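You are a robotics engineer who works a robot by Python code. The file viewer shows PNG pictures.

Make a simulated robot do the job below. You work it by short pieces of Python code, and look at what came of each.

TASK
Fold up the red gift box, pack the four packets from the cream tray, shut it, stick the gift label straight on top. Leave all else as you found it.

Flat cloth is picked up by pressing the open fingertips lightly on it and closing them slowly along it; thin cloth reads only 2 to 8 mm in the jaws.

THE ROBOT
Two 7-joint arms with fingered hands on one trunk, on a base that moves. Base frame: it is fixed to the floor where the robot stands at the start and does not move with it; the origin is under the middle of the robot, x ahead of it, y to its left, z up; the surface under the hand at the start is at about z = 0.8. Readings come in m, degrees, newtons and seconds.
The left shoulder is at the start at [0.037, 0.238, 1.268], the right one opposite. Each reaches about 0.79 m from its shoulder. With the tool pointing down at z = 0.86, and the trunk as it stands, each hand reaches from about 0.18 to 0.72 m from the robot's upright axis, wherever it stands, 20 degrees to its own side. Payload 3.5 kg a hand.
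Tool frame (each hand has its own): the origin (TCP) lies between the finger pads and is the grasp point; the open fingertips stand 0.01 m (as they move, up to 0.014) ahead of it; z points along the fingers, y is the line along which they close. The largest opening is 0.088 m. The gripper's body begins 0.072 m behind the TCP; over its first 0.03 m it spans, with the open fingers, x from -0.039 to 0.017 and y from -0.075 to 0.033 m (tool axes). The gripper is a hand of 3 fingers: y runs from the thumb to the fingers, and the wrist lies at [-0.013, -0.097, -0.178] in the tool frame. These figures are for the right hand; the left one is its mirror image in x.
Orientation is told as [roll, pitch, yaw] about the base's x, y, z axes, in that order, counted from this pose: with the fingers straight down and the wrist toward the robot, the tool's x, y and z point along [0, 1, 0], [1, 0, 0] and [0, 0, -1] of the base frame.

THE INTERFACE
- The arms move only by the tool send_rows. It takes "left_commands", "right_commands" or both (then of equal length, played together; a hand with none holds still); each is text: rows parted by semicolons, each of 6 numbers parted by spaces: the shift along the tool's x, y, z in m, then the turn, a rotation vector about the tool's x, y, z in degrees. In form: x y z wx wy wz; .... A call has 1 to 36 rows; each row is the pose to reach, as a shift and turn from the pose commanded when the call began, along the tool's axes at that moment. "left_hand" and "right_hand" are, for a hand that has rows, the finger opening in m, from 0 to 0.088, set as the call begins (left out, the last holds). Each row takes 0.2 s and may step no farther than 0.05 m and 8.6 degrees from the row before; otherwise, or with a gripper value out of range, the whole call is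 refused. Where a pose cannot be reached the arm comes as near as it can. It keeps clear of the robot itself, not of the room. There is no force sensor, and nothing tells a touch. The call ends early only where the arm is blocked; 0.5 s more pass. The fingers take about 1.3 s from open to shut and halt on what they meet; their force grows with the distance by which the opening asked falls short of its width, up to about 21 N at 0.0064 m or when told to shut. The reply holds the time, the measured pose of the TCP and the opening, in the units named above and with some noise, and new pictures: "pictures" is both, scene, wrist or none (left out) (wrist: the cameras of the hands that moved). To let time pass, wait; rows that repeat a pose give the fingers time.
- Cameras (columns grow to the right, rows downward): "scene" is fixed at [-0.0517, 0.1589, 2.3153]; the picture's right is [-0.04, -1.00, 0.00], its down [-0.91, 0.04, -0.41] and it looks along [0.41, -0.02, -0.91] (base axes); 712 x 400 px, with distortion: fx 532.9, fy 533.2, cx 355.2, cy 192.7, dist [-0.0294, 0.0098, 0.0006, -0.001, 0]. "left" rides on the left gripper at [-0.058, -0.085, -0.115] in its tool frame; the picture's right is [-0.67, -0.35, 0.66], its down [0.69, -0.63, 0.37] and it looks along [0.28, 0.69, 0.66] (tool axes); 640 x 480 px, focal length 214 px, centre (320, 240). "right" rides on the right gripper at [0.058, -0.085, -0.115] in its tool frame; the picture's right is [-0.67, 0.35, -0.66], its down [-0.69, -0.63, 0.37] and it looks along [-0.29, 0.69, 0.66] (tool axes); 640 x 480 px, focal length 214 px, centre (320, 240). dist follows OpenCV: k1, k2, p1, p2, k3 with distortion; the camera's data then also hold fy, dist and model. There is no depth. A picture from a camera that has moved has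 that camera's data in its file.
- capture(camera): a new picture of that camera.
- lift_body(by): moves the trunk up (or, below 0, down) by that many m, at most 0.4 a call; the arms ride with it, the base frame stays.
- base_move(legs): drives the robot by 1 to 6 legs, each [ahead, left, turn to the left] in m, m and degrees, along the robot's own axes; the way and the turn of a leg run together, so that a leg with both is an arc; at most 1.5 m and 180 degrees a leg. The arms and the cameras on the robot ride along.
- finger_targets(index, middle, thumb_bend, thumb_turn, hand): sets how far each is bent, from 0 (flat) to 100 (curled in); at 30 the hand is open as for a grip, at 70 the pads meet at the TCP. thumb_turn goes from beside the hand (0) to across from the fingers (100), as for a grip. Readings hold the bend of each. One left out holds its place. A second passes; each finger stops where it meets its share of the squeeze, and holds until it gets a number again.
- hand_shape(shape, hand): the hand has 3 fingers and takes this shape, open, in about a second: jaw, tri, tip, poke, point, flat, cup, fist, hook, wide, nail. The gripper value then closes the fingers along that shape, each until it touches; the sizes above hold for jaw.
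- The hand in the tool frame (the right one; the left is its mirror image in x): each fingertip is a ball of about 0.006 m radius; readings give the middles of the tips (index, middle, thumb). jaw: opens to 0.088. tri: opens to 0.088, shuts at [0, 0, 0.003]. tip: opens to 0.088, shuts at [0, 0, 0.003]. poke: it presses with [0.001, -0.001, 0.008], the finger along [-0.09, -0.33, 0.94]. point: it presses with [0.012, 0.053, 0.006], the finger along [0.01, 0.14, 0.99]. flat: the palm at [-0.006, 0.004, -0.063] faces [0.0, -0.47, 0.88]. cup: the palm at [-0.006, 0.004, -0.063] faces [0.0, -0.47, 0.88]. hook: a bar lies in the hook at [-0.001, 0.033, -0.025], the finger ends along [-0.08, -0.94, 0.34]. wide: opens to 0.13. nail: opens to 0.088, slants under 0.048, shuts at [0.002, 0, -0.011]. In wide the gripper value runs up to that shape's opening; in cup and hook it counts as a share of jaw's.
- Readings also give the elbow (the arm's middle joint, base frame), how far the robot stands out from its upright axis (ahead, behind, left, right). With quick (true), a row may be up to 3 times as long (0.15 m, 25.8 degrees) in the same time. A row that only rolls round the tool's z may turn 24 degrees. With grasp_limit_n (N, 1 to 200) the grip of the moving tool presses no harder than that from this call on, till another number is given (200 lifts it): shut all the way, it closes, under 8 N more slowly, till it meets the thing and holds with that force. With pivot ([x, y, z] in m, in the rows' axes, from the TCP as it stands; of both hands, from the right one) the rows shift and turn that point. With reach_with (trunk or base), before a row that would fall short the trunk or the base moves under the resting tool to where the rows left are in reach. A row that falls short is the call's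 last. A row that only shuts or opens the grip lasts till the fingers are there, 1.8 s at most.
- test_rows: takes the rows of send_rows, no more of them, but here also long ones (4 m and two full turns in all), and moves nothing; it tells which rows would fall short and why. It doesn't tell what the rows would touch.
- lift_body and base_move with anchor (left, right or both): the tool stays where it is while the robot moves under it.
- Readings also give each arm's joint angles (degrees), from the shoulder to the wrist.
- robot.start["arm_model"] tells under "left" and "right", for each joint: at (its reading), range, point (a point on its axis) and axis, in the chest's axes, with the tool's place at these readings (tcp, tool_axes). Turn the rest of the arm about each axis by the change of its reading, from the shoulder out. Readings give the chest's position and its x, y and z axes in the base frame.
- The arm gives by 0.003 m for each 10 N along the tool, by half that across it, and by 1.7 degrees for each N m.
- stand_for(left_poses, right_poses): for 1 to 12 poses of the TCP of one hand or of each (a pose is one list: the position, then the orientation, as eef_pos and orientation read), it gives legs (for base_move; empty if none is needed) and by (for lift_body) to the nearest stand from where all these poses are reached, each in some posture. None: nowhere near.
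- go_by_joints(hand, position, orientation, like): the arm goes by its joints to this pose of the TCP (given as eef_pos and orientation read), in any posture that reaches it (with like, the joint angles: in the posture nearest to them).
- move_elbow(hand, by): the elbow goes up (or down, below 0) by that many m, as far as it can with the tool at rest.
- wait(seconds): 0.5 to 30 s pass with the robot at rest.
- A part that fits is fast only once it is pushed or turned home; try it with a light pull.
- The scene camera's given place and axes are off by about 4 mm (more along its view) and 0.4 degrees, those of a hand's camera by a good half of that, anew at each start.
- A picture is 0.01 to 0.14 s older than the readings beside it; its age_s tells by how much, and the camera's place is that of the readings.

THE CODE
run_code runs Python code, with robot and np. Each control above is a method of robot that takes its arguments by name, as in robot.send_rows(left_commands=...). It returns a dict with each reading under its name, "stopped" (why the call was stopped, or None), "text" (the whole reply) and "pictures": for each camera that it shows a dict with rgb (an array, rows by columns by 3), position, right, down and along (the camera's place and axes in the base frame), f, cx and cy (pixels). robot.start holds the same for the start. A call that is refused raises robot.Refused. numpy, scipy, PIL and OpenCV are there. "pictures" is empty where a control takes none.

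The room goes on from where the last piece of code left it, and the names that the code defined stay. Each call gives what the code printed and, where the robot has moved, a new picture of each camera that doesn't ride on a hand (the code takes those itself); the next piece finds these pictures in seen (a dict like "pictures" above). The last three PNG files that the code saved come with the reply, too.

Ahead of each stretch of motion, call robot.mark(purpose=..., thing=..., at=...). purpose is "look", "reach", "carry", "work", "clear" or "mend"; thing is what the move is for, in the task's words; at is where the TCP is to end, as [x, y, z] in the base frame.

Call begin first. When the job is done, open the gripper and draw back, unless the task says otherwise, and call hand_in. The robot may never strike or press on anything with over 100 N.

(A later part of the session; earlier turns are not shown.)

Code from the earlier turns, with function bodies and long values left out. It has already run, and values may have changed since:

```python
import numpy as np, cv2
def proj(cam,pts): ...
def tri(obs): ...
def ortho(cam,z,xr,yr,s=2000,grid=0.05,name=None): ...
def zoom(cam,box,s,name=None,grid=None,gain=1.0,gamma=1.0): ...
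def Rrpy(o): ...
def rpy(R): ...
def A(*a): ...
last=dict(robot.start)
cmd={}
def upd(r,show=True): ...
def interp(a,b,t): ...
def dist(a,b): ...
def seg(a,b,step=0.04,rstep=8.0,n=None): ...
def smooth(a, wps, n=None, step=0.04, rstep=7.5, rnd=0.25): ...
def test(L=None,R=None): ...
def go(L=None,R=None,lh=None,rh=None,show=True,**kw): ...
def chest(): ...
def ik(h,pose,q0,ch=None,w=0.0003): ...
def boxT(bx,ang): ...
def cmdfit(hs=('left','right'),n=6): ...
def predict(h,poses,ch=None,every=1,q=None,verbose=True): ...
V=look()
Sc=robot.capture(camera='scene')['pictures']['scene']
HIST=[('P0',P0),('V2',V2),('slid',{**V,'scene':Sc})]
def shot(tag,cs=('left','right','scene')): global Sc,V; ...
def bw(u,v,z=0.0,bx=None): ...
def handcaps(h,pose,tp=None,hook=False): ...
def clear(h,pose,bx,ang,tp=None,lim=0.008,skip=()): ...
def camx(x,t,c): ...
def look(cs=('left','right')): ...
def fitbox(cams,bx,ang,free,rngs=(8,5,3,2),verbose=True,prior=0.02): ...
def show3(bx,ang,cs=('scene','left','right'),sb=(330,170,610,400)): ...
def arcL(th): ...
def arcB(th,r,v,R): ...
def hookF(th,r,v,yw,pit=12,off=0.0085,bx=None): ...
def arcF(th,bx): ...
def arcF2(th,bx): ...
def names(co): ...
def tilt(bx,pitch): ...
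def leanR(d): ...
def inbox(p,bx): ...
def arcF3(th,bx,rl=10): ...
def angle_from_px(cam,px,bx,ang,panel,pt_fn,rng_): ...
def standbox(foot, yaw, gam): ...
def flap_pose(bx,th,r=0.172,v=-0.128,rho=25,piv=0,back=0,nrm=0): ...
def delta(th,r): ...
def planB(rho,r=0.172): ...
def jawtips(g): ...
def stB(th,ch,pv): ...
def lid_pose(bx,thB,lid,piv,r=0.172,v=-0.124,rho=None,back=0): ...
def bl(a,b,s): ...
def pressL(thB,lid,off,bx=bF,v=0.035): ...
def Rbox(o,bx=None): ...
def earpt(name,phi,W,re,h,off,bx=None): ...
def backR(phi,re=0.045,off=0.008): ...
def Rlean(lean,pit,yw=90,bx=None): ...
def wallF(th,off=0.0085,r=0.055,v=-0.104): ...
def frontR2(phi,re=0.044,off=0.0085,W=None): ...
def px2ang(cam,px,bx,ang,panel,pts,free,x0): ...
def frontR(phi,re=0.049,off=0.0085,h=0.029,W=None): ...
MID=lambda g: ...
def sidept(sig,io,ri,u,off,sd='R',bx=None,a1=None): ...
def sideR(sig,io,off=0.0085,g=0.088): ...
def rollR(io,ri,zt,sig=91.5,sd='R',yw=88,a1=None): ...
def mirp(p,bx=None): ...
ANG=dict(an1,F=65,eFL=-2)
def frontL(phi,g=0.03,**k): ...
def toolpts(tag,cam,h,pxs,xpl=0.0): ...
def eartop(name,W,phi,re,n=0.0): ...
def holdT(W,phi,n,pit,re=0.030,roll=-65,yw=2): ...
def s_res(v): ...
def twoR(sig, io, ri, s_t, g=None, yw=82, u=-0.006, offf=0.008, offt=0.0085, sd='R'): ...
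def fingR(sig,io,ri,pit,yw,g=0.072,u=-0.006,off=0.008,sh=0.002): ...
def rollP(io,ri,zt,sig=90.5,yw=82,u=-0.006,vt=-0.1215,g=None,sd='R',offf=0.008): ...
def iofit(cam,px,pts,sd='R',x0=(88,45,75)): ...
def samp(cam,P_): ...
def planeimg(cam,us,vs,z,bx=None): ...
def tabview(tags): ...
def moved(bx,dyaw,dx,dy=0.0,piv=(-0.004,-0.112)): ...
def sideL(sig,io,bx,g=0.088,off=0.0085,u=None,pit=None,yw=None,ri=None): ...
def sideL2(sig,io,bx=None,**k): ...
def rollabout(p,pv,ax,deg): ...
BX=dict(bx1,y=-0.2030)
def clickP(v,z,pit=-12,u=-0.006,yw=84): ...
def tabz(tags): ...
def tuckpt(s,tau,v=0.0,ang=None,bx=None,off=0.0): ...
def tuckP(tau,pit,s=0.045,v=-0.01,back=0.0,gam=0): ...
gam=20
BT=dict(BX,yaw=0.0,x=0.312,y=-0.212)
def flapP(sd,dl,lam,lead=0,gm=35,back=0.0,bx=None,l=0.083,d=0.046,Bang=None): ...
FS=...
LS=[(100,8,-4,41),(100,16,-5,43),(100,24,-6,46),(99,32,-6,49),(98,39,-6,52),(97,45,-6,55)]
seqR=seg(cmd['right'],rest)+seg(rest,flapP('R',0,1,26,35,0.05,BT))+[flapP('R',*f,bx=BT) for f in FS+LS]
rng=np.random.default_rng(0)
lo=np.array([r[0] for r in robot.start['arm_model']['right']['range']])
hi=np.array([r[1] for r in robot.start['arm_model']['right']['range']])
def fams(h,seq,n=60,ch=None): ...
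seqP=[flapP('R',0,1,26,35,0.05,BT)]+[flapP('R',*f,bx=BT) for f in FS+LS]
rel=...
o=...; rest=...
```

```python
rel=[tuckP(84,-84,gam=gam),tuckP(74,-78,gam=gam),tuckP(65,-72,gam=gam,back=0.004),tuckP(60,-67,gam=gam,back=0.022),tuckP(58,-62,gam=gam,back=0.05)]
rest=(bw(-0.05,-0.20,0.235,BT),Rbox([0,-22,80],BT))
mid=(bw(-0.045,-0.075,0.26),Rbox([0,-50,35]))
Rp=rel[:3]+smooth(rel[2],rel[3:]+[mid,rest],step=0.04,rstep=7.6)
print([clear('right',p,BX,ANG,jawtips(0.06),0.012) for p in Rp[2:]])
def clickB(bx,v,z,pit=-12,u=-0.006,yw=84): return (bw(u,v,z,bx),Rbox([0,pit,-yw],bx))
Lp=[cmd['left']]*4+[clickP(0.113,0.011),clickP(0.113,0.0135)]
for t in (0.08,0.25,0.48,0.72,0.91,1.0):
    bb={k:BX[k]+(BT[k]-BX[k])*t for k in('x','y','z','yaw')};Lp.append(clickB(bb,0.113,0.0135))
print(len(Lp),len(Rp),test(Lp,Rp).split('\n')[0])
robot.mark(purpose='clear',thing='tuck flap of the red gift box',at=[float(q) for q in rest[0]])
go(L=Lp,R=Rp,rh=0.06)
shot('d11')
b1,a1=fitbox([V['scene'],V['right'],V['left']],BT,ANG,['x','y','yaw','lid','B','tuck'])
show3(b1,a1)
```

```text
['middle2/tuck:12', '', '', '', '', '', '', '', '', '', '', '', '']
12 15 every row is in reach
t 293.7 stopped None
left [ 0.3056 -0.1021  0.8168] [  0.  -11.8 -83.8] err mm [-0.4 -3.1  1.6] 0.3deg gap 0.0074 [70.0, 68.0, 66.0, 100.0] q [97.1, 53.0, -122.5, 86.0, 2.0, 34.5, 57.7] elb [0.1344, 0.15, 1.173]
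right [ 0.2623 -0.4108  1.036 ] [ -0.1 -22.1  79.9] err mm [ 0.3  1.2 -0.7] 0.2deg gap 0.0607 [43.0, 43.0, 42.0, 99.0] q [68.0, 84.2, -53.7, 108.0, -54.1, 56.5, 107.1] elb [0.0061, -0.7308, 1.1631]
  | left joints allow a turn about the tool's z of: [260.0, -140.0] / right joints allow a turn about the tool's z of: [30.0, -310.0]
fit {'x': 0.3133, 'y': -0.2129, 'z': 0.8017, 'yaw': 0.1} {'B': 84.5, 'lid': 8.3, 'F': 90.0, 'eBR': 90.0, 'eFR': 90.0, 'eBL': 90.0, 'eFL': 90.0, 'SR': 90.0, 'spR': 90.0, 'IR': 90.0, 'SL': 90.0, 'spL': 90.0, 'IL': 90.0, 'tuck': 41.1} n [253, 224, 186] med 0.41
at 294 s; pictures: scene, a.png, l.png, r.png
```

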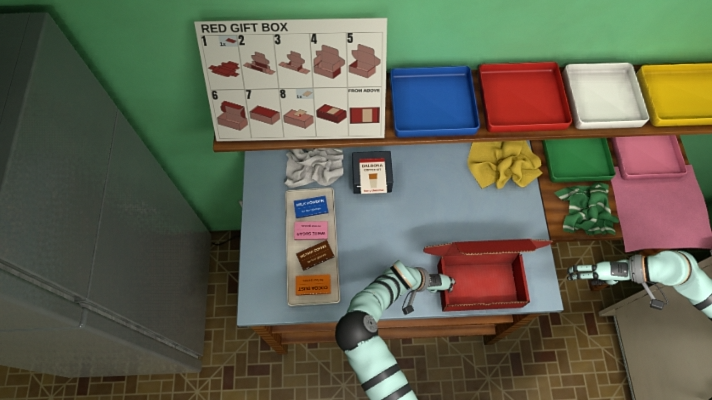

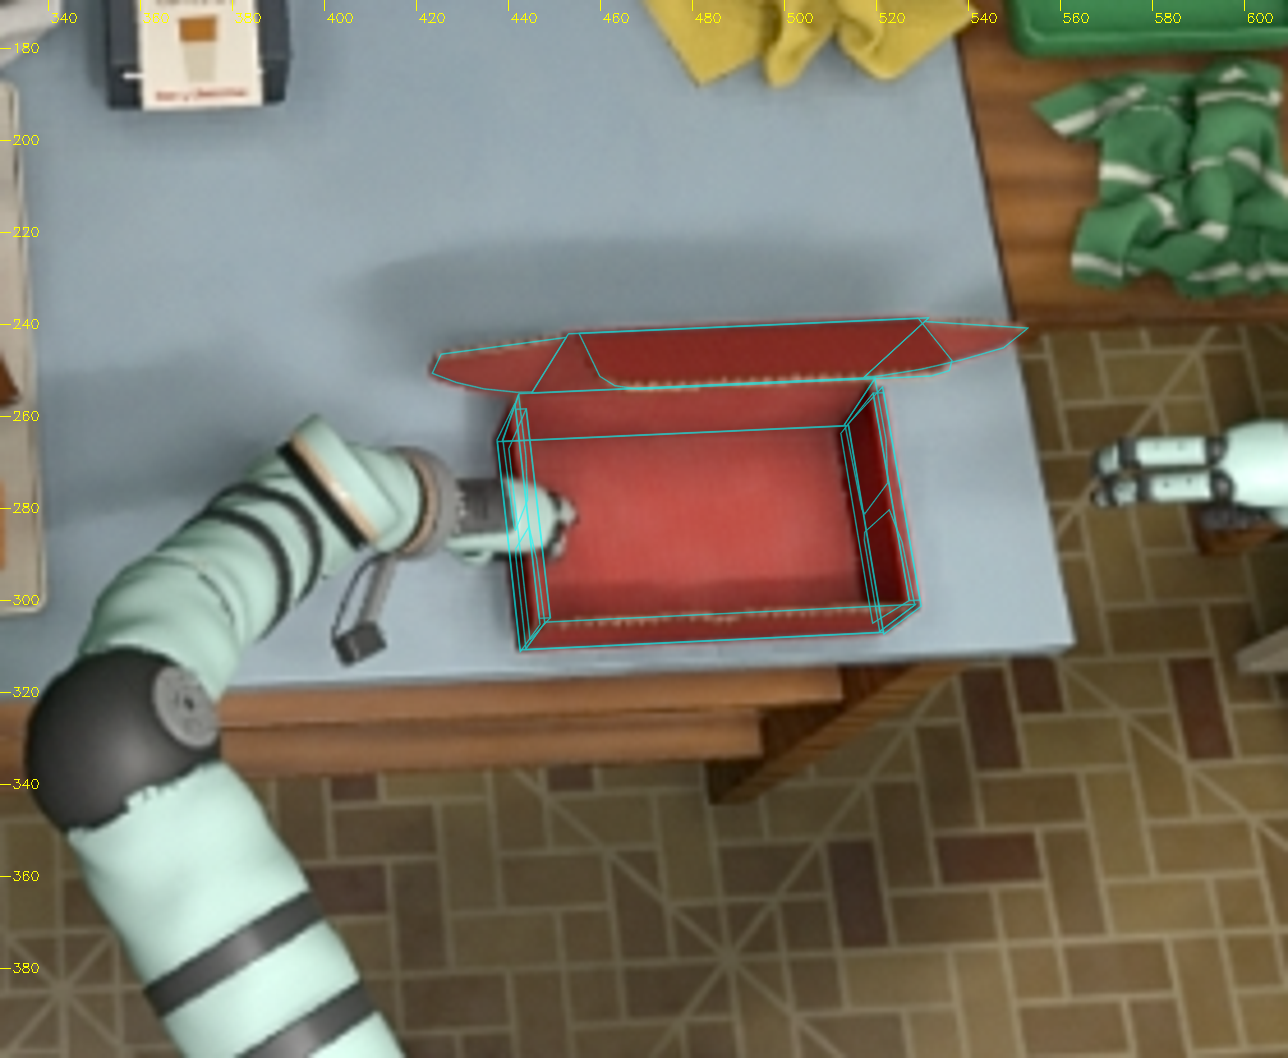

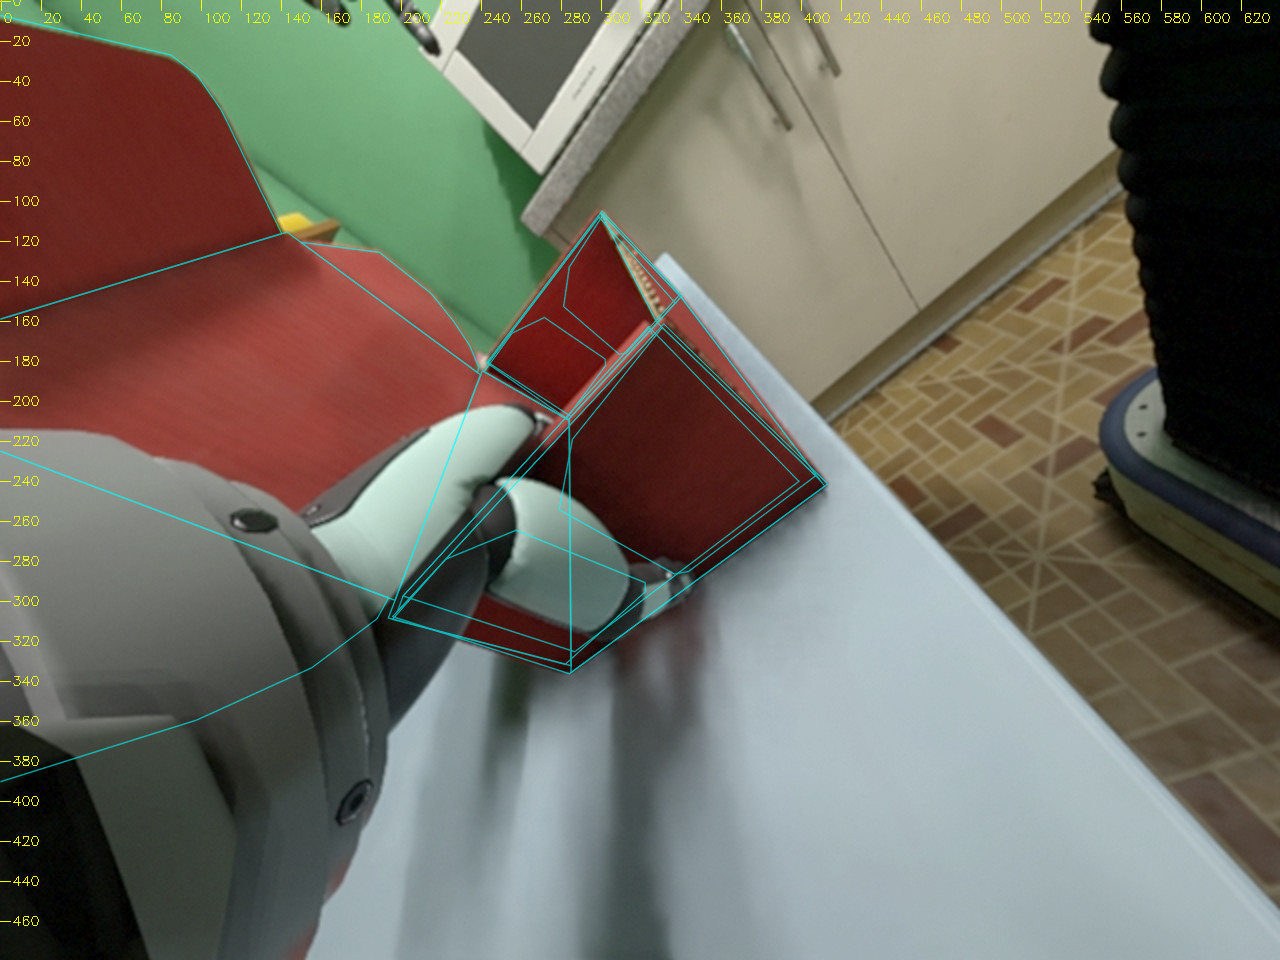

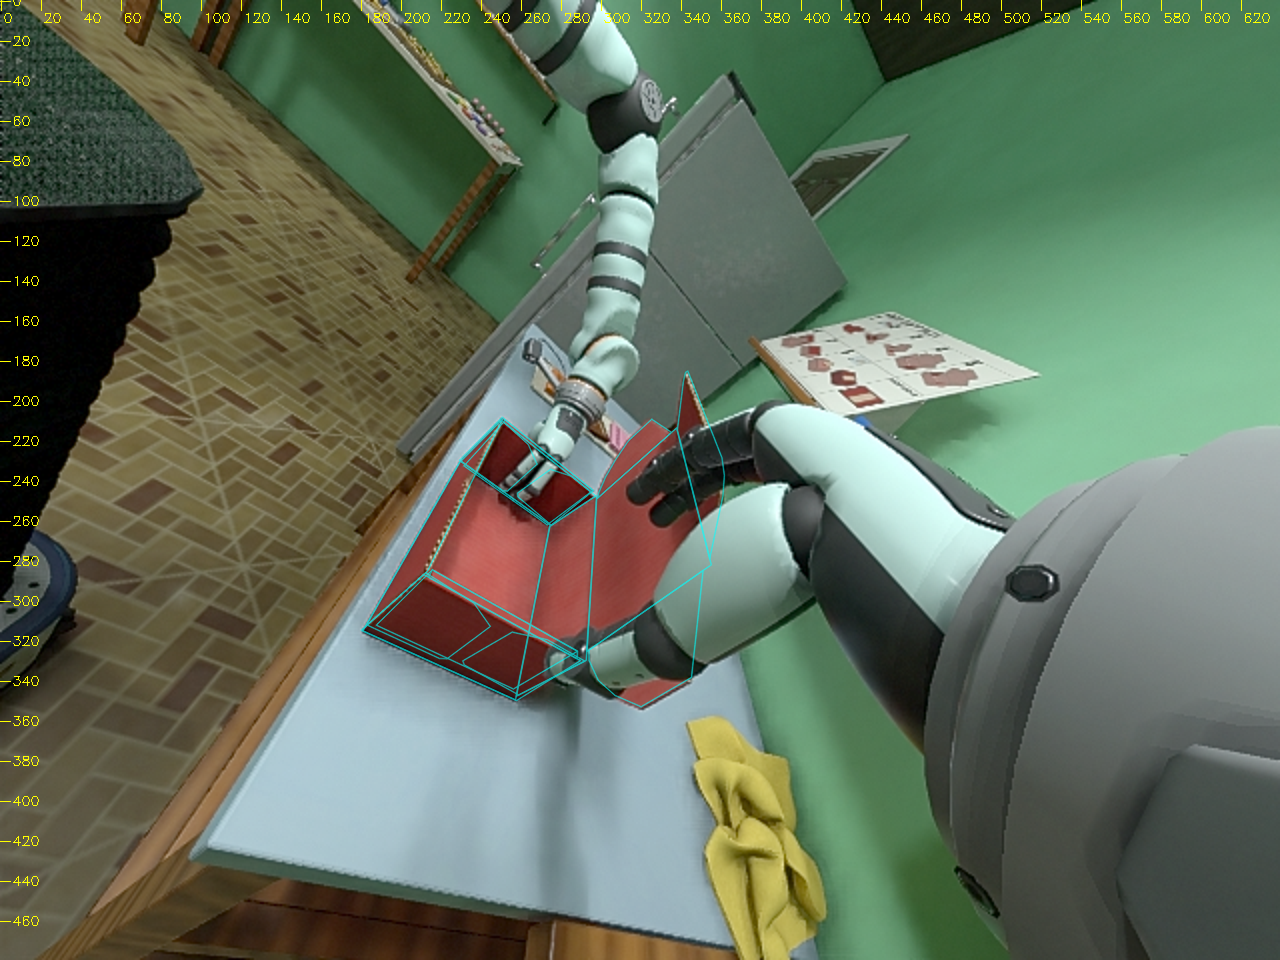

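```python
BX.update(x=float(b1['x']),y=float(b1['y']),yaw=float(b1['yaw']));ANG.update(B=84.5,lid=8.3,tuck=41)
ortho(Sc,0.815,(0.26,0.68),(0.16,0.38),name='t.png',s=3000,grid=0.02)
ee={e[0]:e for e in HIST}
zoom(ee['d8'][1]['right'],(0,170,200,260),7,'t2.png',grid=10)
```

```text
at 294 s; pictures: t.png, t2.png
```

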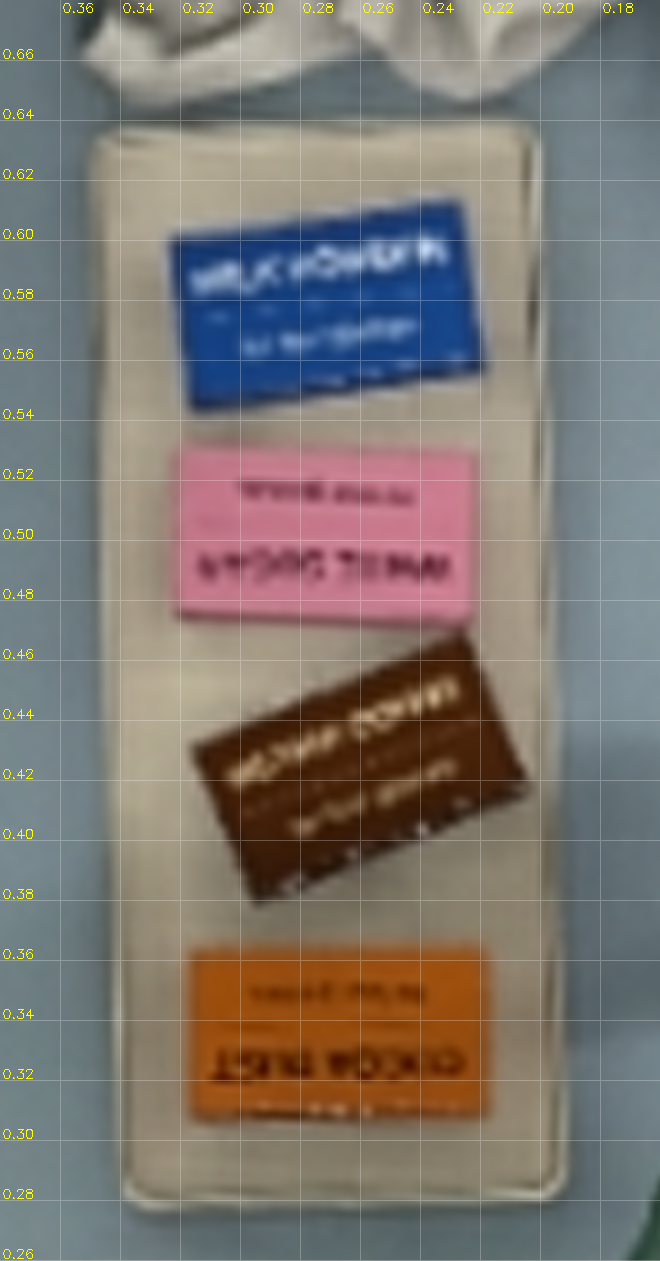

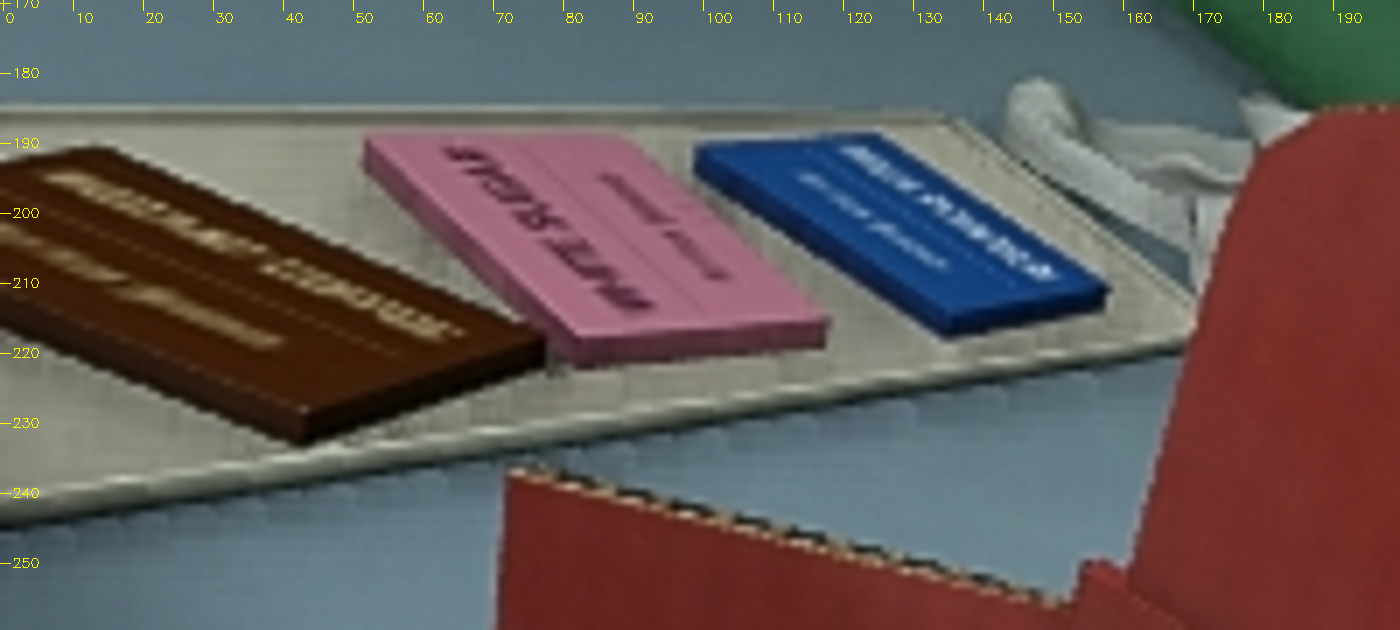

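```python
c8=ee['d8'][1]['right']
def o2w(c,r,z=0.815): return A(0.68-r/3000,0.38-c/3000,z)
for nm,(c,r),uv in [('pinkFR',(480,452),(118,215)),('pinkFL',(175,443),(88.5,188.7)),('blueFR',(462,198),(158,210.8)),('blueFL',(168,235),(125,188.7)),('brownFR',(466,630),(77.7,216.7)),('brownFL',(190,745),(14,190.7))]:
    s_uv=proj(Sc,o2w(c,r));
    try: print(nm,tri([(Sc,*s_uv),(c8,*uv)]))
    except Exception as ex: print(ex);break
PK={'orange':(0.337,0.267,0.0),'brown':(0.425,0.260,22.8),'pink':(0.503,0.272,-1.7),'blue':(0.580,0.271,7.6)}
cp,cR=chest()
for d in [(0.10,0.105),(0.10,0.13),(0.115,0.12)]:
    ch=(cp+A(*d,0),cR);q=A(*last['left_joint angles']);p0=(cmd['left'][0]+A(*d,0),cmd['left'][1])
    up=(p0[0]+A(0,0.02,0.1),Rrpy([0,-10,-60]))
    sq_=seg(p0,up);a=up
    for k,(px,py,yw) in PK.items():
        b=(A(px,py,0.8145),Rrpy([0,0,yw]));sq_+=seg(a,b);a=b
    o=predict('left',sq_,ch,q=q);print(d,np.linalg.norm(o[-1][2][5]-o[-1][2][1]).round(3),o[-1][0].round())
print(robot.stand_for(left_poses=[[0.580,0.271,0.8145,0,0,7.6],[0.337,0.267,0.8145,0,0,0],[0.413,-0.108,0.8137,0,0,0]]))
```

```text
pinkFR (array([0.529 , 0.2198, 0.817 ]), [0.00040118639349618333, 0.0004011863934961276])
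pinkFL (array([0.5322, 0.3214, 0.8167]), [0.0004955695648377627, 0.0004955695648377446])
blueFR (array([0.6144, 0.2259, 0.8147]), [0.0002930369789418078, 0.00029303697894195256])
blueFL (array([0.6014, 0.3238, 0.8161]), [0.0001766058112517472, 0.00017660581125194752])
brownFR (array([0.47  , 0.2244, 0.8174]), [0.0007776594480678986, 0.0007776594480680891])
brownFL (array([0.4328, 0.3166, 0.8144]), [0.0008471813730466012, 0.000847181373046827])
left max err 0.5mm 0.4deg elbow z min 1.127 end [0.229 0.265 1.127] wrist z 0.992 1.073 q [  86.   52. -113.   48.  111.  -27.   33.]
(0.1, 0.105) 0.56 [  86.   52. -113.   48.  111.  -27.   33.]
left max err 0.3mm 0.2deg elbow z min 1.138 end [0.235 0.28  1.138] wrist z 0.992 1.073 q [  90.   51. -118.   52.  107.  -25.   42.]
(0.1, 0.13) 0.553 [  90.   51. -118.   52.  107.  -25.   42.]
left max err 0.5mm 0.3deg elbow z min 1.156 end [0.246 0.277 1.156] wrist z 0.992 1.073 q [  93.   53. -126.   58.  105.  -20.   46.]
(0.115, 0.12) 0.542 [  93.   53. -126.   58.  105.  -20.   46.]
{'stopped': None, 'text': 'legs: [[0.15, 0.075, 0.0]]\nby: -0.1', 'legs': [[0.15, 0.075, 0.0]], 'by': -0.1, 'pictures': {}}
at 294 s; pictures: scene
```

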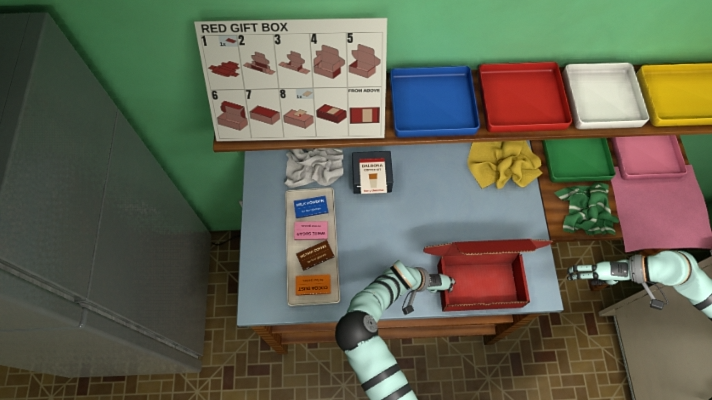

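```python
robot.mark(purpose='carry',thing='red gift box',at=[float(q) for q in cmd['left'][0]+A(0.105,0.115,0)])
b0=A(*last['robot x, y, heading'])
r=robot.base_move(legs=[[0.105,0.115,0]]);upd(r,False);print(r['text'])
cmdfit()
shot('d12')
db=A(*last['robot x, y, heading'])-b0
b1,a1=fitbox([V['scene'],V['right'],V['left']],dict(BX,x=BX['x']+db[0],y=BX['y']+db[1],yaw=BX['yaw']+db[2]),ANG,['x','y','yaw','lid','B','tuck'])
show3(b1,a1,cs=('scene','right'),sb=(280,130,560,340))
```

```text
clock: 295.5
left_eef_pos: [0.4113, 0.0137, 0.8163]
left_orientation: [-0.3, -12.0, -83.9]
left_finger_gap: 0.0081
left_shape: jaw
left_bend: [70.0, 66.0, 66.0, 100.0]
left_fingertips: [[-0.007, 0.0068, 0.0034], [0.0092, 0.0106, 0.0034], [0.001, -0.008, 0.0009]]
left_joint angles: [97.1, 53.0, -122.6, 86.0, 2.0, 34.6, 57.8]
left_elbow: [0.2398, 0.2644, 1.1736]
right_eef_pos: [0.3696, -0.2976, 1.037]
right_orientation: [-0.1, -22.1, 79.8]
right_finger_gap: 0.0607
right_shape: jaw
right_bend: [43.0, 43.0, 42.0, 99.0]
right_fingertips: [[0.0049, 0.0358, 0.0032], [-0.0097, 0.0361, 0.0028], [-0.0001, -0.0371, 0.003]]
right_joint angles: [68.0, 84.2, -53.6, 108.0, -54.0, 56.5, 107.1]
right_elbow: [0.1121, -0.6164, 1.1647]
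trunk travel left (down, up): [-0.215, 0.24]
robot x, y, heading: [-0.104, -0.1119, 0.2]
stands out: [0.57, 0.262, 0.455, 0.571]
chest position: [-0.0848, -0.1134, 1.1366]
chest axes: [[0.9879, 0.0011, -0.1548], [-0.0011, 1.0, 0.0002], [0.1548, -0.0001, 0.9879]]
Traceback (most recent call last):
  File "code184", line 4, in <module>
    cmdfit()
    ~~~~~~^^
  File "code10", line 10, in cmdfit
    m=re.search(h+r' fingertips at the last pose[^:]*: (\[\[.*?\]\])',t);obs[h].append(np.mean(json.loads(m.group(1)),0))
      ^^^^^^^^^
AttributeError: 'float' object has no attribute 'search'
at 295 s; pictures: scene
```

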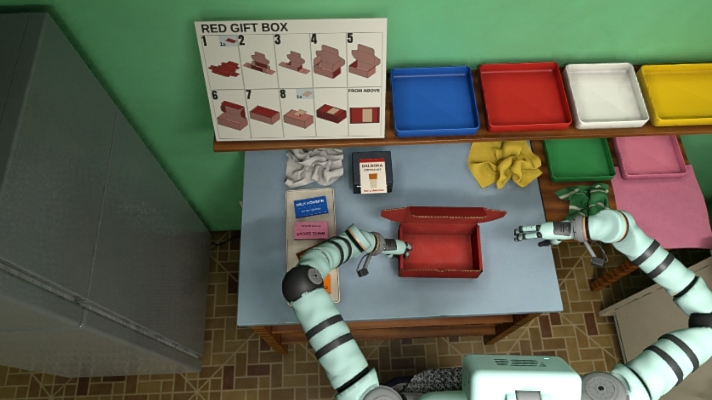

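```python
import re, json
cmdfit()
shot('d12')
db=A(*last['robot x, y, heading'])-b0
b1,a1=fitbox([V['scene'],V['right'],V['left']],dict(BX,x=BX['x']+db[0],y=BX['y']+db[1],yaw=BX['yaw']+db[2]),ANG,['x','y','yaw','lid','B','tuck'])
show3(b1,a1,cs=('scene','right'),sb=(280,130,560,340))
```

```text
left cmd [0.4107 0.0137 0.8172] [ -0.23 -11.97 -83.92] vs tracked [104.7 112.7   2. ] 0.23
right cmd [ 0.3682 -0.2983  1.0369] [ -0.04 -22.05  79.74] vs tracked [106.2 113.7   0.2] 0.28
fit {'x': 0.411, 'y': -0.0986, 'z': 0.8017, 'yaw': -3.3} {'B': 84.5, 'lid': 7.8, 'F': 90.0, 'eBR': 90.0, 'eFR': 90.0, 'eBL': 90.0, 'eFL': 90.0, 'SR': 90.0, 'spR': 90.0, 'IR': 90.0, 'SL': 90.0, 'spL': 90.0, 'IL': 90.0, 'tuck': 43.4} n [265, 236, 174] med 0.39
at 295 s; pictures: scene, a.png, r.png
```

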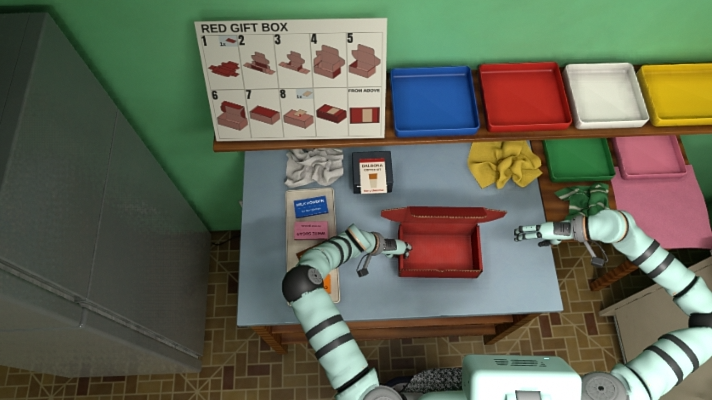

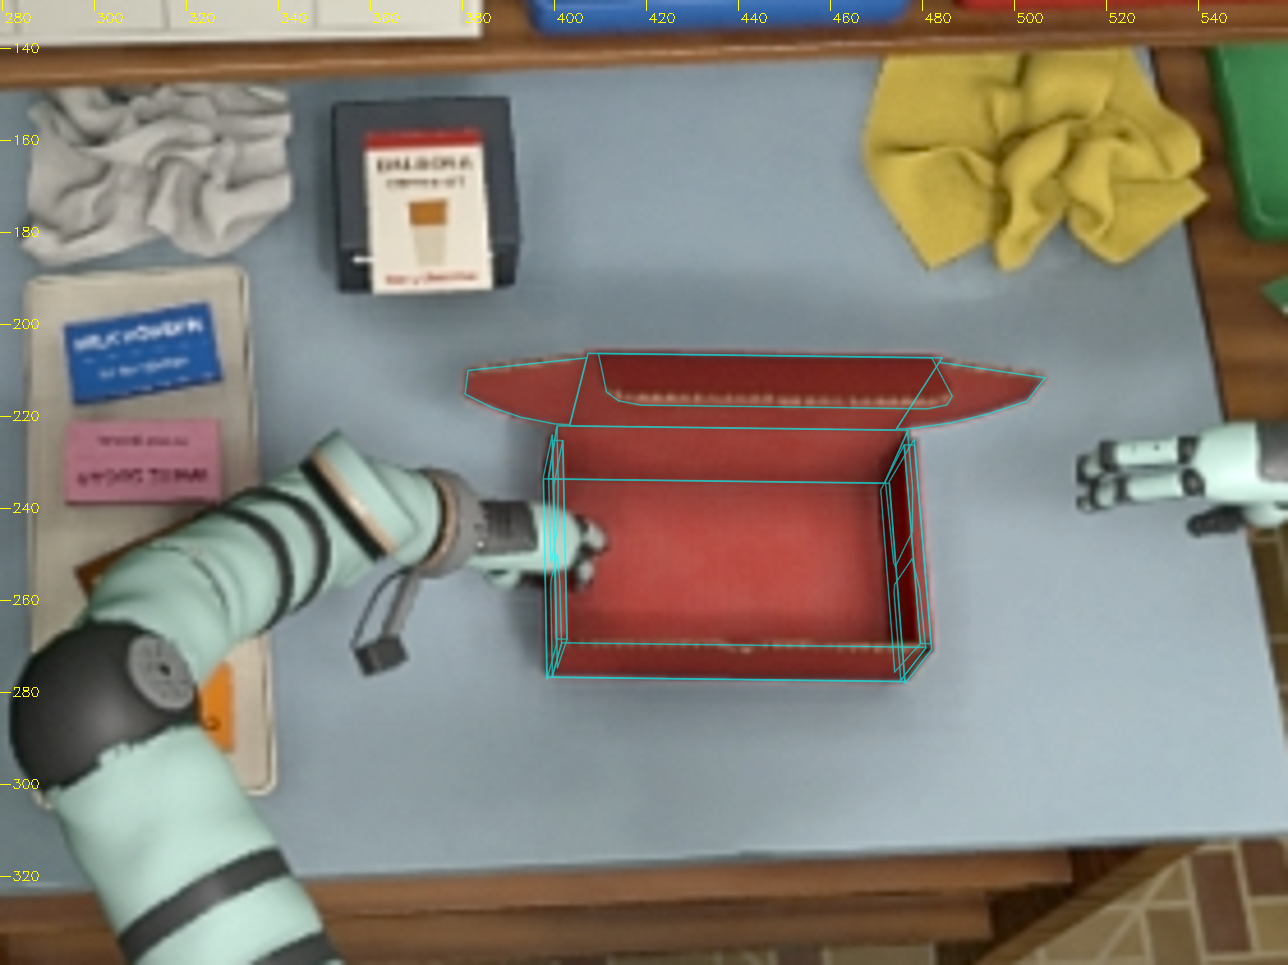

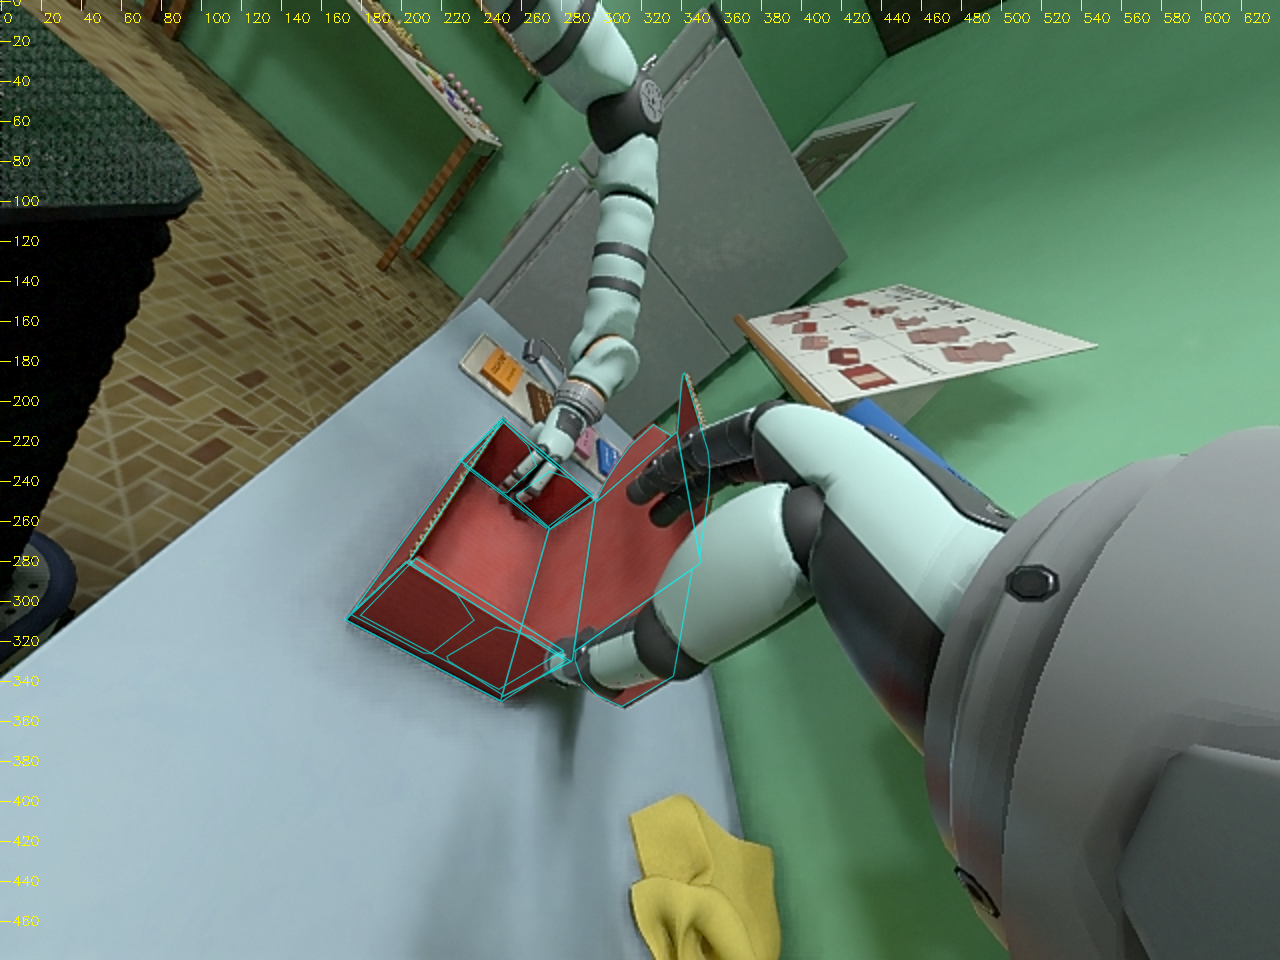

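```python
BX.update(x=float(b1['x']),y=float(b1['y']),yaw=float(b1['yaw']));ANG.update(B=84.5,lid=8.0,tuck=42)
p0=cmd['left']
Lp=[(p0[0]+A(0,0.0,dz),p0[1]) for dz in(0.006,0.018,0.034)]
robot.mark(purpose='clear',thing='left wall of the red gift box',at=[float(q) for q in Lp[-1][0]])
go(L=Lp,lh=0.045,grasp_limit_n=200)
shot('d13')
b1,a1=fitbox([V['scene'],V['right'],V['left']],BX,ANG,['x','y','yaw','lid','B','tuck','SL','F'])
show3(b1,a1,cs=('scene','left'),sb=(350,180,520,300))
zoom(V['right'],(220,190,320,290),10,'t.png',gamma=0.6);
```

```text
t 297.2 stopped None
left [0.4107 0.0152 0.85  ] [ -0.2 -12.  -83.9] err mm [-0.   1.5 -1.2] 0.1deg gap 0.0447 [50.0, 50.0, 50.0, 100.0] q [102.6, 55.8, -124.5, 89.8, 1.2, 35.2, 60.7] elb [0.2331, 0.2688, 1.1993]
right [ 0.3681 -0.2975  1.0372] [ -0.1 -22.1  79.8] err mm [-0.1  0.8  0.3] 0.1deg gap 0.0607 [43.0, 43.0, 42.0, 99.0] q [68.0, 84.3, -53.6, 108.2, -54.0, 56.4, 107.2] elb [0.1096, -0.6197, 1.1667]
  | left joints allow a turn about the tool's z of: [270.0, -140.0]
fit {'x': 0.3875, 'y': -0.0918, 'z': 0.8017, 'yaw': -15.5} {'B': 85.0, 'lid': 8.0, 'F': 91.3, 'eBR': 90.0, 'eFR': 90.0, 'eBL': 90.0, 'eFL': 90.0, 'SR': 90.0, 'spR': 90.0, 'IR': 90.0, 'SL': 88.6, 'spL': 90.0, 'IL': 90.0, 'tuck': 28.9} n [276, 200, 134] med 0.26
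at 297 s; pictures: scene, a.png, l.png, t.png
```

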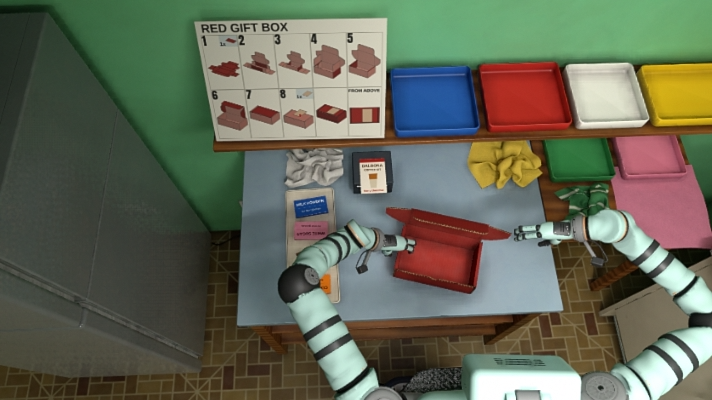

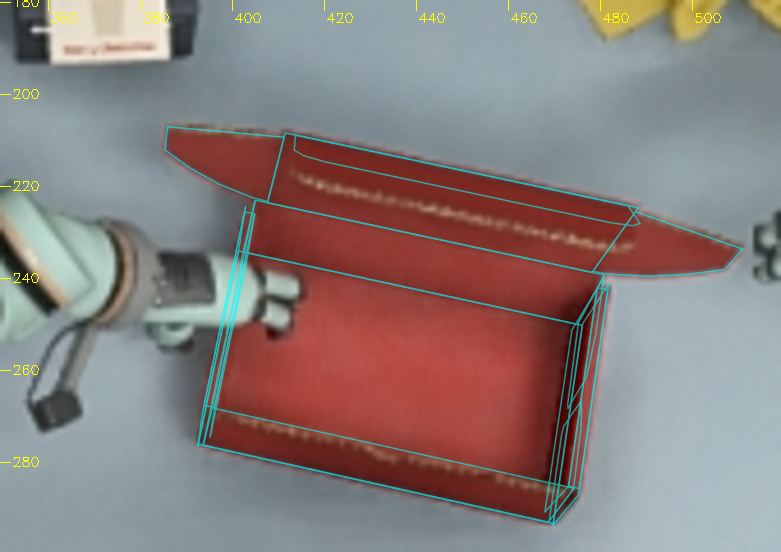

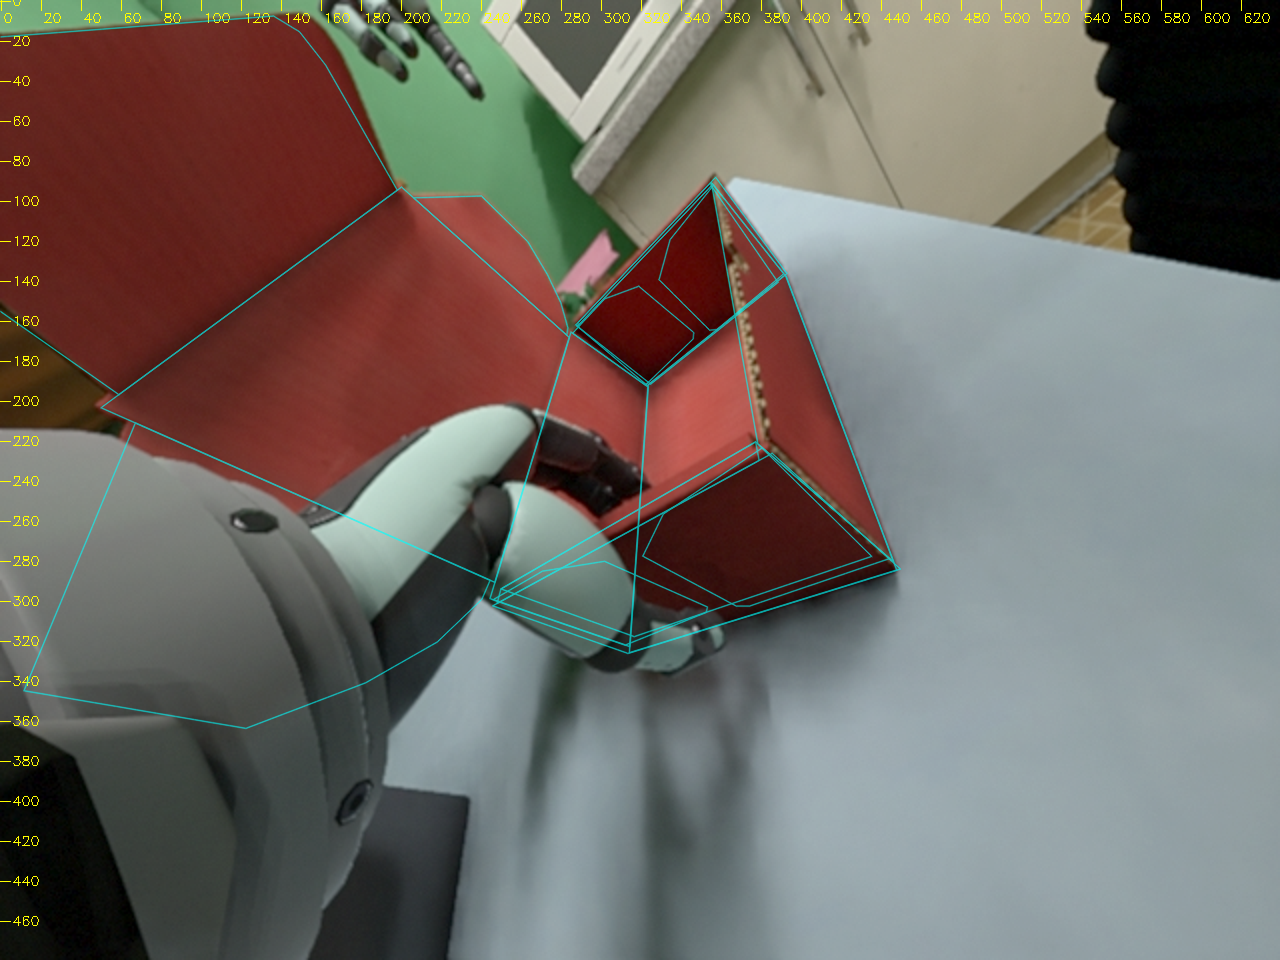

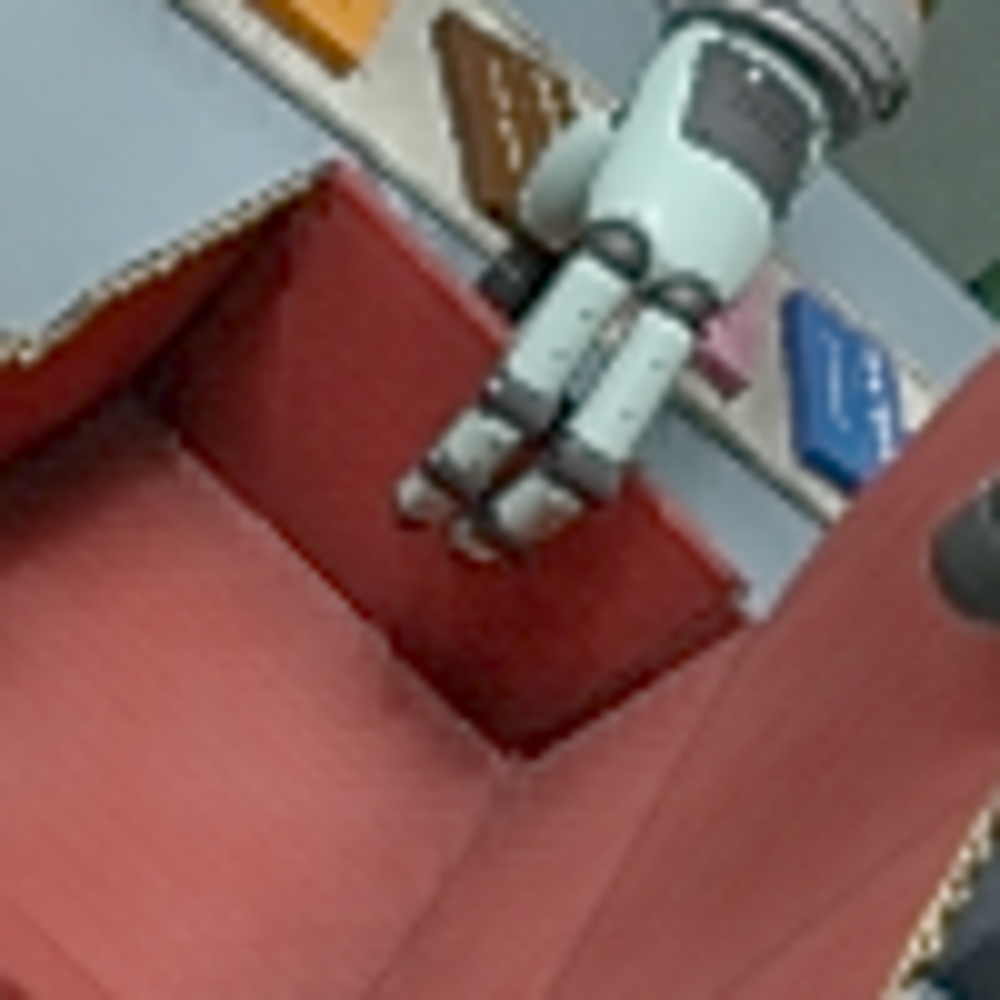

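```python
an=dict(ANG,F=88,tuck=42)
b1,a1=fitbox([V['scene'],V['right'],V['left']],dict(b1),an,['x','y','yaw','lid','B','tuck','F'],rngs=(3,2,1.5))
BX.update(x=float(b1['x']),y=float(b1['y']),yaw=float(b1['yaw']))
for sd,h in(('L','left'),('R','right')):
    seqP=[flapP(sd,0,2,26,35,0.05)]+[flapP(sd,*f) for f in FS+LS]
    print(sd,seqP[0][0].round(3),np.round(rpy(seqP[0][1])))
    for e,m,Q,E in fams(h,seqP,24)[:6]: print('%.1f %.0f'%(e,m),Q[0].round().astype(int),Q[1].round().astype(int),Q[6].round().astype(int),Q[10].round().astype(int),Q[-1].round().astype(int),E[0].round(2),E[-1].round(2))
    print([(n,b.round(3)) for n,a,b,r in handcaps(h,seqP[1]) if n in('wrist','cam')])
show3(b1,a1,cs=('scene',),sb=(350,180,520,300))
```

```text
fit {'x': 0.3875, 'y': -0.0919, 'z': 0.8017, 'yaw': -15.5} {'B': 84.8, 'lid': 8.3, 'F': 89.0, 'eBR': 90.0, 'eFR': 90.0, 'eBL': 90.0, 'eFL': 90.0, 'SR': 90.0, 'spR': 90.0, 'IR': 90.0, 'SL': 90.0, 'spL': 90.0, 'IL': 90.0, 'tuck': 38.4} n [292, 206, 138] med 0.31
L [0.487 0.075 0.992] [  56.    2. -170.]
176.6 2 [  96   34 -134   16  -46  157  -78] [  93   28 -130   11  -41  149  -68] [  88   27 -124    4  -24  133  -34] [  93   22 -132    4  -10  110    8] [  62   20 -129    4   26  126  -76] [0.27 0.18 1.14] [0.21 0.16 0.95]
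176.6 2 [ 91  37 -92  16 -83 156 -70] [ 90  29 -89  11 -80 149 -64] [ 87  28 -76   4 -71 133 -33] [ 91  22 -65   4 -77 110  10] [ 59  19 -24   4 -78 124 -72] [0.27 0.19 1.13] [0.22 0.16 0.97]
176.6 2 [  97   34 -137   16  -44  157  -79] [  93   28 -133   11  -39  149  -69] [  88   27 -127    4  -21  133  -35] [  93   22 -135    4   -7  110    8] [  63   20 -134    4   30  126  -77] [0.27 0.18 1.14] [0.2  0.16 0.95]
176.5 2 [ 90  37 -80  16 -95 158 -70] [ 89  29 -77  11 -92 150 -64] [ 86  27 -62   4 -85 133 -32] [ 90  22 -48   4 -94 111  10] [ 59  19 -12   4 -90 124 -72] [0.27 0.19 1.13] [0.22 0.16 0.98]
176.5 2 [ 90  36 -78  16 -97 158 -70] [ 89  29 -75  11 -94 150 -64] [ 86  27 -60   4 -88 133 -32] [ 90  22 -45   4 -97 111  10] [ 59  19 -10   4 -92 125 -72] [0.27 0.19 1.13] [0.22 0.16 0.98]
176.6 2 [  96   34 -135   16  -46  157  -78] [  93   28 -131   11  -40  149  -68] [  88   27 -125    4  -23  133  -35] [  93   22 -133    4   -9  110    8] [  62   20 -131    4   27  126  -76] [0.27 0.18 1.14] [0.2  0.16 0.95]
[('wrist', array([0.571, 0.198, 1.083])), ('cam', array([0.577, 0.206, 0.988]))]
R [ 0.386 -0.286  0.992] [-56.   2. 138.]
0.0 9 [  38   44   -3  103  139 -105  -85] [  42   37   -7   96  133 -104  -88] [ 28  26  -6 128  80 -90 -50] [  31    5  -21  131   36 -108  -16] [ 15  25 -46 131 -17 -60 -17] [ 0.13 -0.54  0.96] [ 0.01 -0.46  0.85]
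0.2 8 [ 67  80 -62 105 -46  60  17] [ 69  71 -65  97 -48  59  18] [ 110   75 -120  130  -17  -22   59] [ 117   51 -117  133   37  -74   78] [  93   35 -122  132   20 -124   87] [ 0.13 -0.61  1.15] [ 0.27 -0.41  1.13]
0.2 8 [ 70  81 -66 105 -43  59  16] [ 71  72 -69  97 -45  58  16] [ 109   75 -119  130  -15  -22   56] [ 115   51 -115  133   37  -75   76] [  92   36 -121  132   19 -123   85] [ 0.13 -0.61  1.15] [ 0.27 -0.42  1.12]
0.1 8 [ 82  83 -82 105 -34  56   9] [ 81  73 -83  97 -34  54   9] [ 103   77 -112  130   -5  -21   44] [ 108   54 -107  133   39  -77   70] [  87   39 -117  132   14 -119   78] [ 0.13 -0.61  1.18] [ 0.26 -0.44  1.1 ]
0.1 7 [ 87  83 -88 105 -30  55   6] [ 85  74 -89  97 -29  53   6] [ 101   77 -108  130   -1  -20   38] [ 105   55 -103  133   40  -78   67] [  85   40 -114  132   12 -117   74] [ 0.13 -0.6   1.19] [ 0.26 -0.45  1.1 ]
0.0 7 [ 91  83 -93 105 -27  55   3] [ 89  74 -93  97 -25  53   3] [  99   77 -106  130    3  -20   35] [ 102   55 -100  133   40  -79   65] [  83   40 -113  132   11 -116   72] [ 0.14 -0.6   1.2 ] [ 0.25 -0.45  1.09]
[('wrist', array([ 0.395, -0.435,  1.083])), ('cam', array([ 0.396, -0.445,  0.988]))]
at 297 s; pictures: a.png
```

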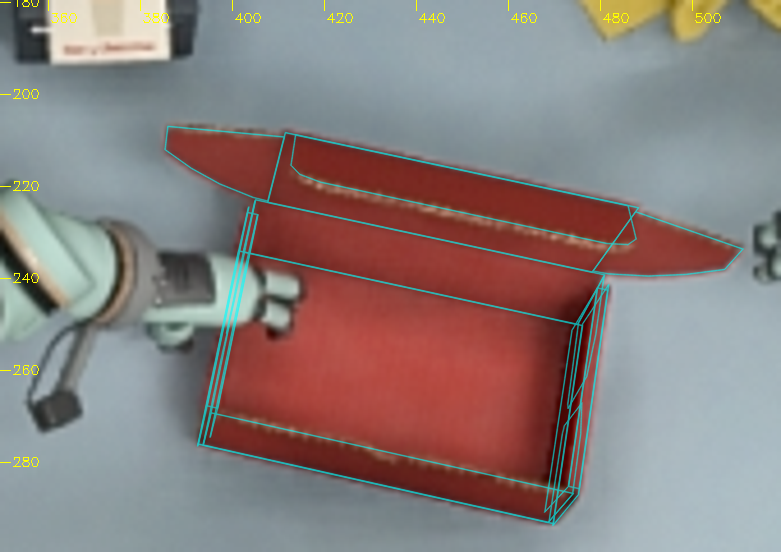

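```python
ANG.update(B=84.7,lid=8.2,tuck=41,F=89)
BT=dict(BX,x=0.403,y=-0.100,yaw=1.5)
zc=0.047
g0=clickB(BX,0.1095,zc,pit=-10,u=0.0,yw=90)
L1=seg(cmd['left'],g0,0.02,7.5)
print(len(L1),inbox(cmd['left'][0],BX))
L2=[g0]
for t in (0.1,0.32,0.6,0.86,1.0):
    bb={k:BX[k]+(BT[k]-BX[k])*t for k in('x','y','z','yaw')};L2.append(clickB(bb,0.1095,zc,pit=-10,u=0.0,yw=90))
print(test(L1+L2,None).split('\n')[0],[clear('left',p,BX,ANG,jawtips(0.035)*A(-1,1,1),0.005) for p in L1])
robot.mark(purpose='mend',thing='red gift box',at=[float(q) for q in L2[-1][0]])
go(L=L1,lh=0.028,show=False)
go(L=L2,lh=0.0,grasp_limit_n=10)
shot('d14')
b1,a1=fitbox([V['scene'],V['right'],V['left']],dict(BT,yaw=0),ANG,['x','y','yaw','lid','B'])
show3(b1,a1,cs=('scene',),sb=(350,180,520,300));print(last['left_fingertips'])
```

```text
3 [-0.0059  0.1079  0.0495]
every row is in reach ['', '', '']
t 300.6 stopped None
left [0.4    0.0104 0.8483] [ -0.1  -9.8 -88.6] err mm [-0.1  0.9 -0.4] 0.3deg gap 0.0047 [70.0, 68.0, 65.0, 100.0] q [104.1, 54.2, -125.7, 90.1, -3.0, 37.3, 61.4] elb [0.236, 0.2594, 1.2035]
right [ 0.3678 -0.2974  1.0373] [ -0.1 -22.1  79.8] err mm [-0.4  0.9  0.4] 0.1deg gap 0.0607 [43.0, 43.0, 42.0, 99.0] q [67.9, 84.3, -53.6, 108.2, -54.0, 56.4, 107.2] elb [0.1125, -0.6168, 1.1666]
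  | left joints allow a turn about the tool's z of: [270.0, -140.0]
fit {'x': 0.3815, 'y': -0.096, 'z': 0.8017, 'yaw': -9.9} {'B': 84.6, 'lid': 8.5, 'F': 89.0, 'eBR': 90.0, 'eFR': 90.0, 'eBL': 90.0, 'eFL': 90.0, 'SR': 90.0, 'spR': 90.0, 'IR': 90.0, 'SL': 90.0, 'spL': 90.0, 'IL': 90.0, 'tuck': 41.0} n [271, 205, 158] med 0.55
[[-0.0054, 0.0042, 0.0039], [0.0097, 0.0077, 0.0037], [0.002, -0.0117, 0.0021]]
at 301 s; pictures: scene, a.png
```

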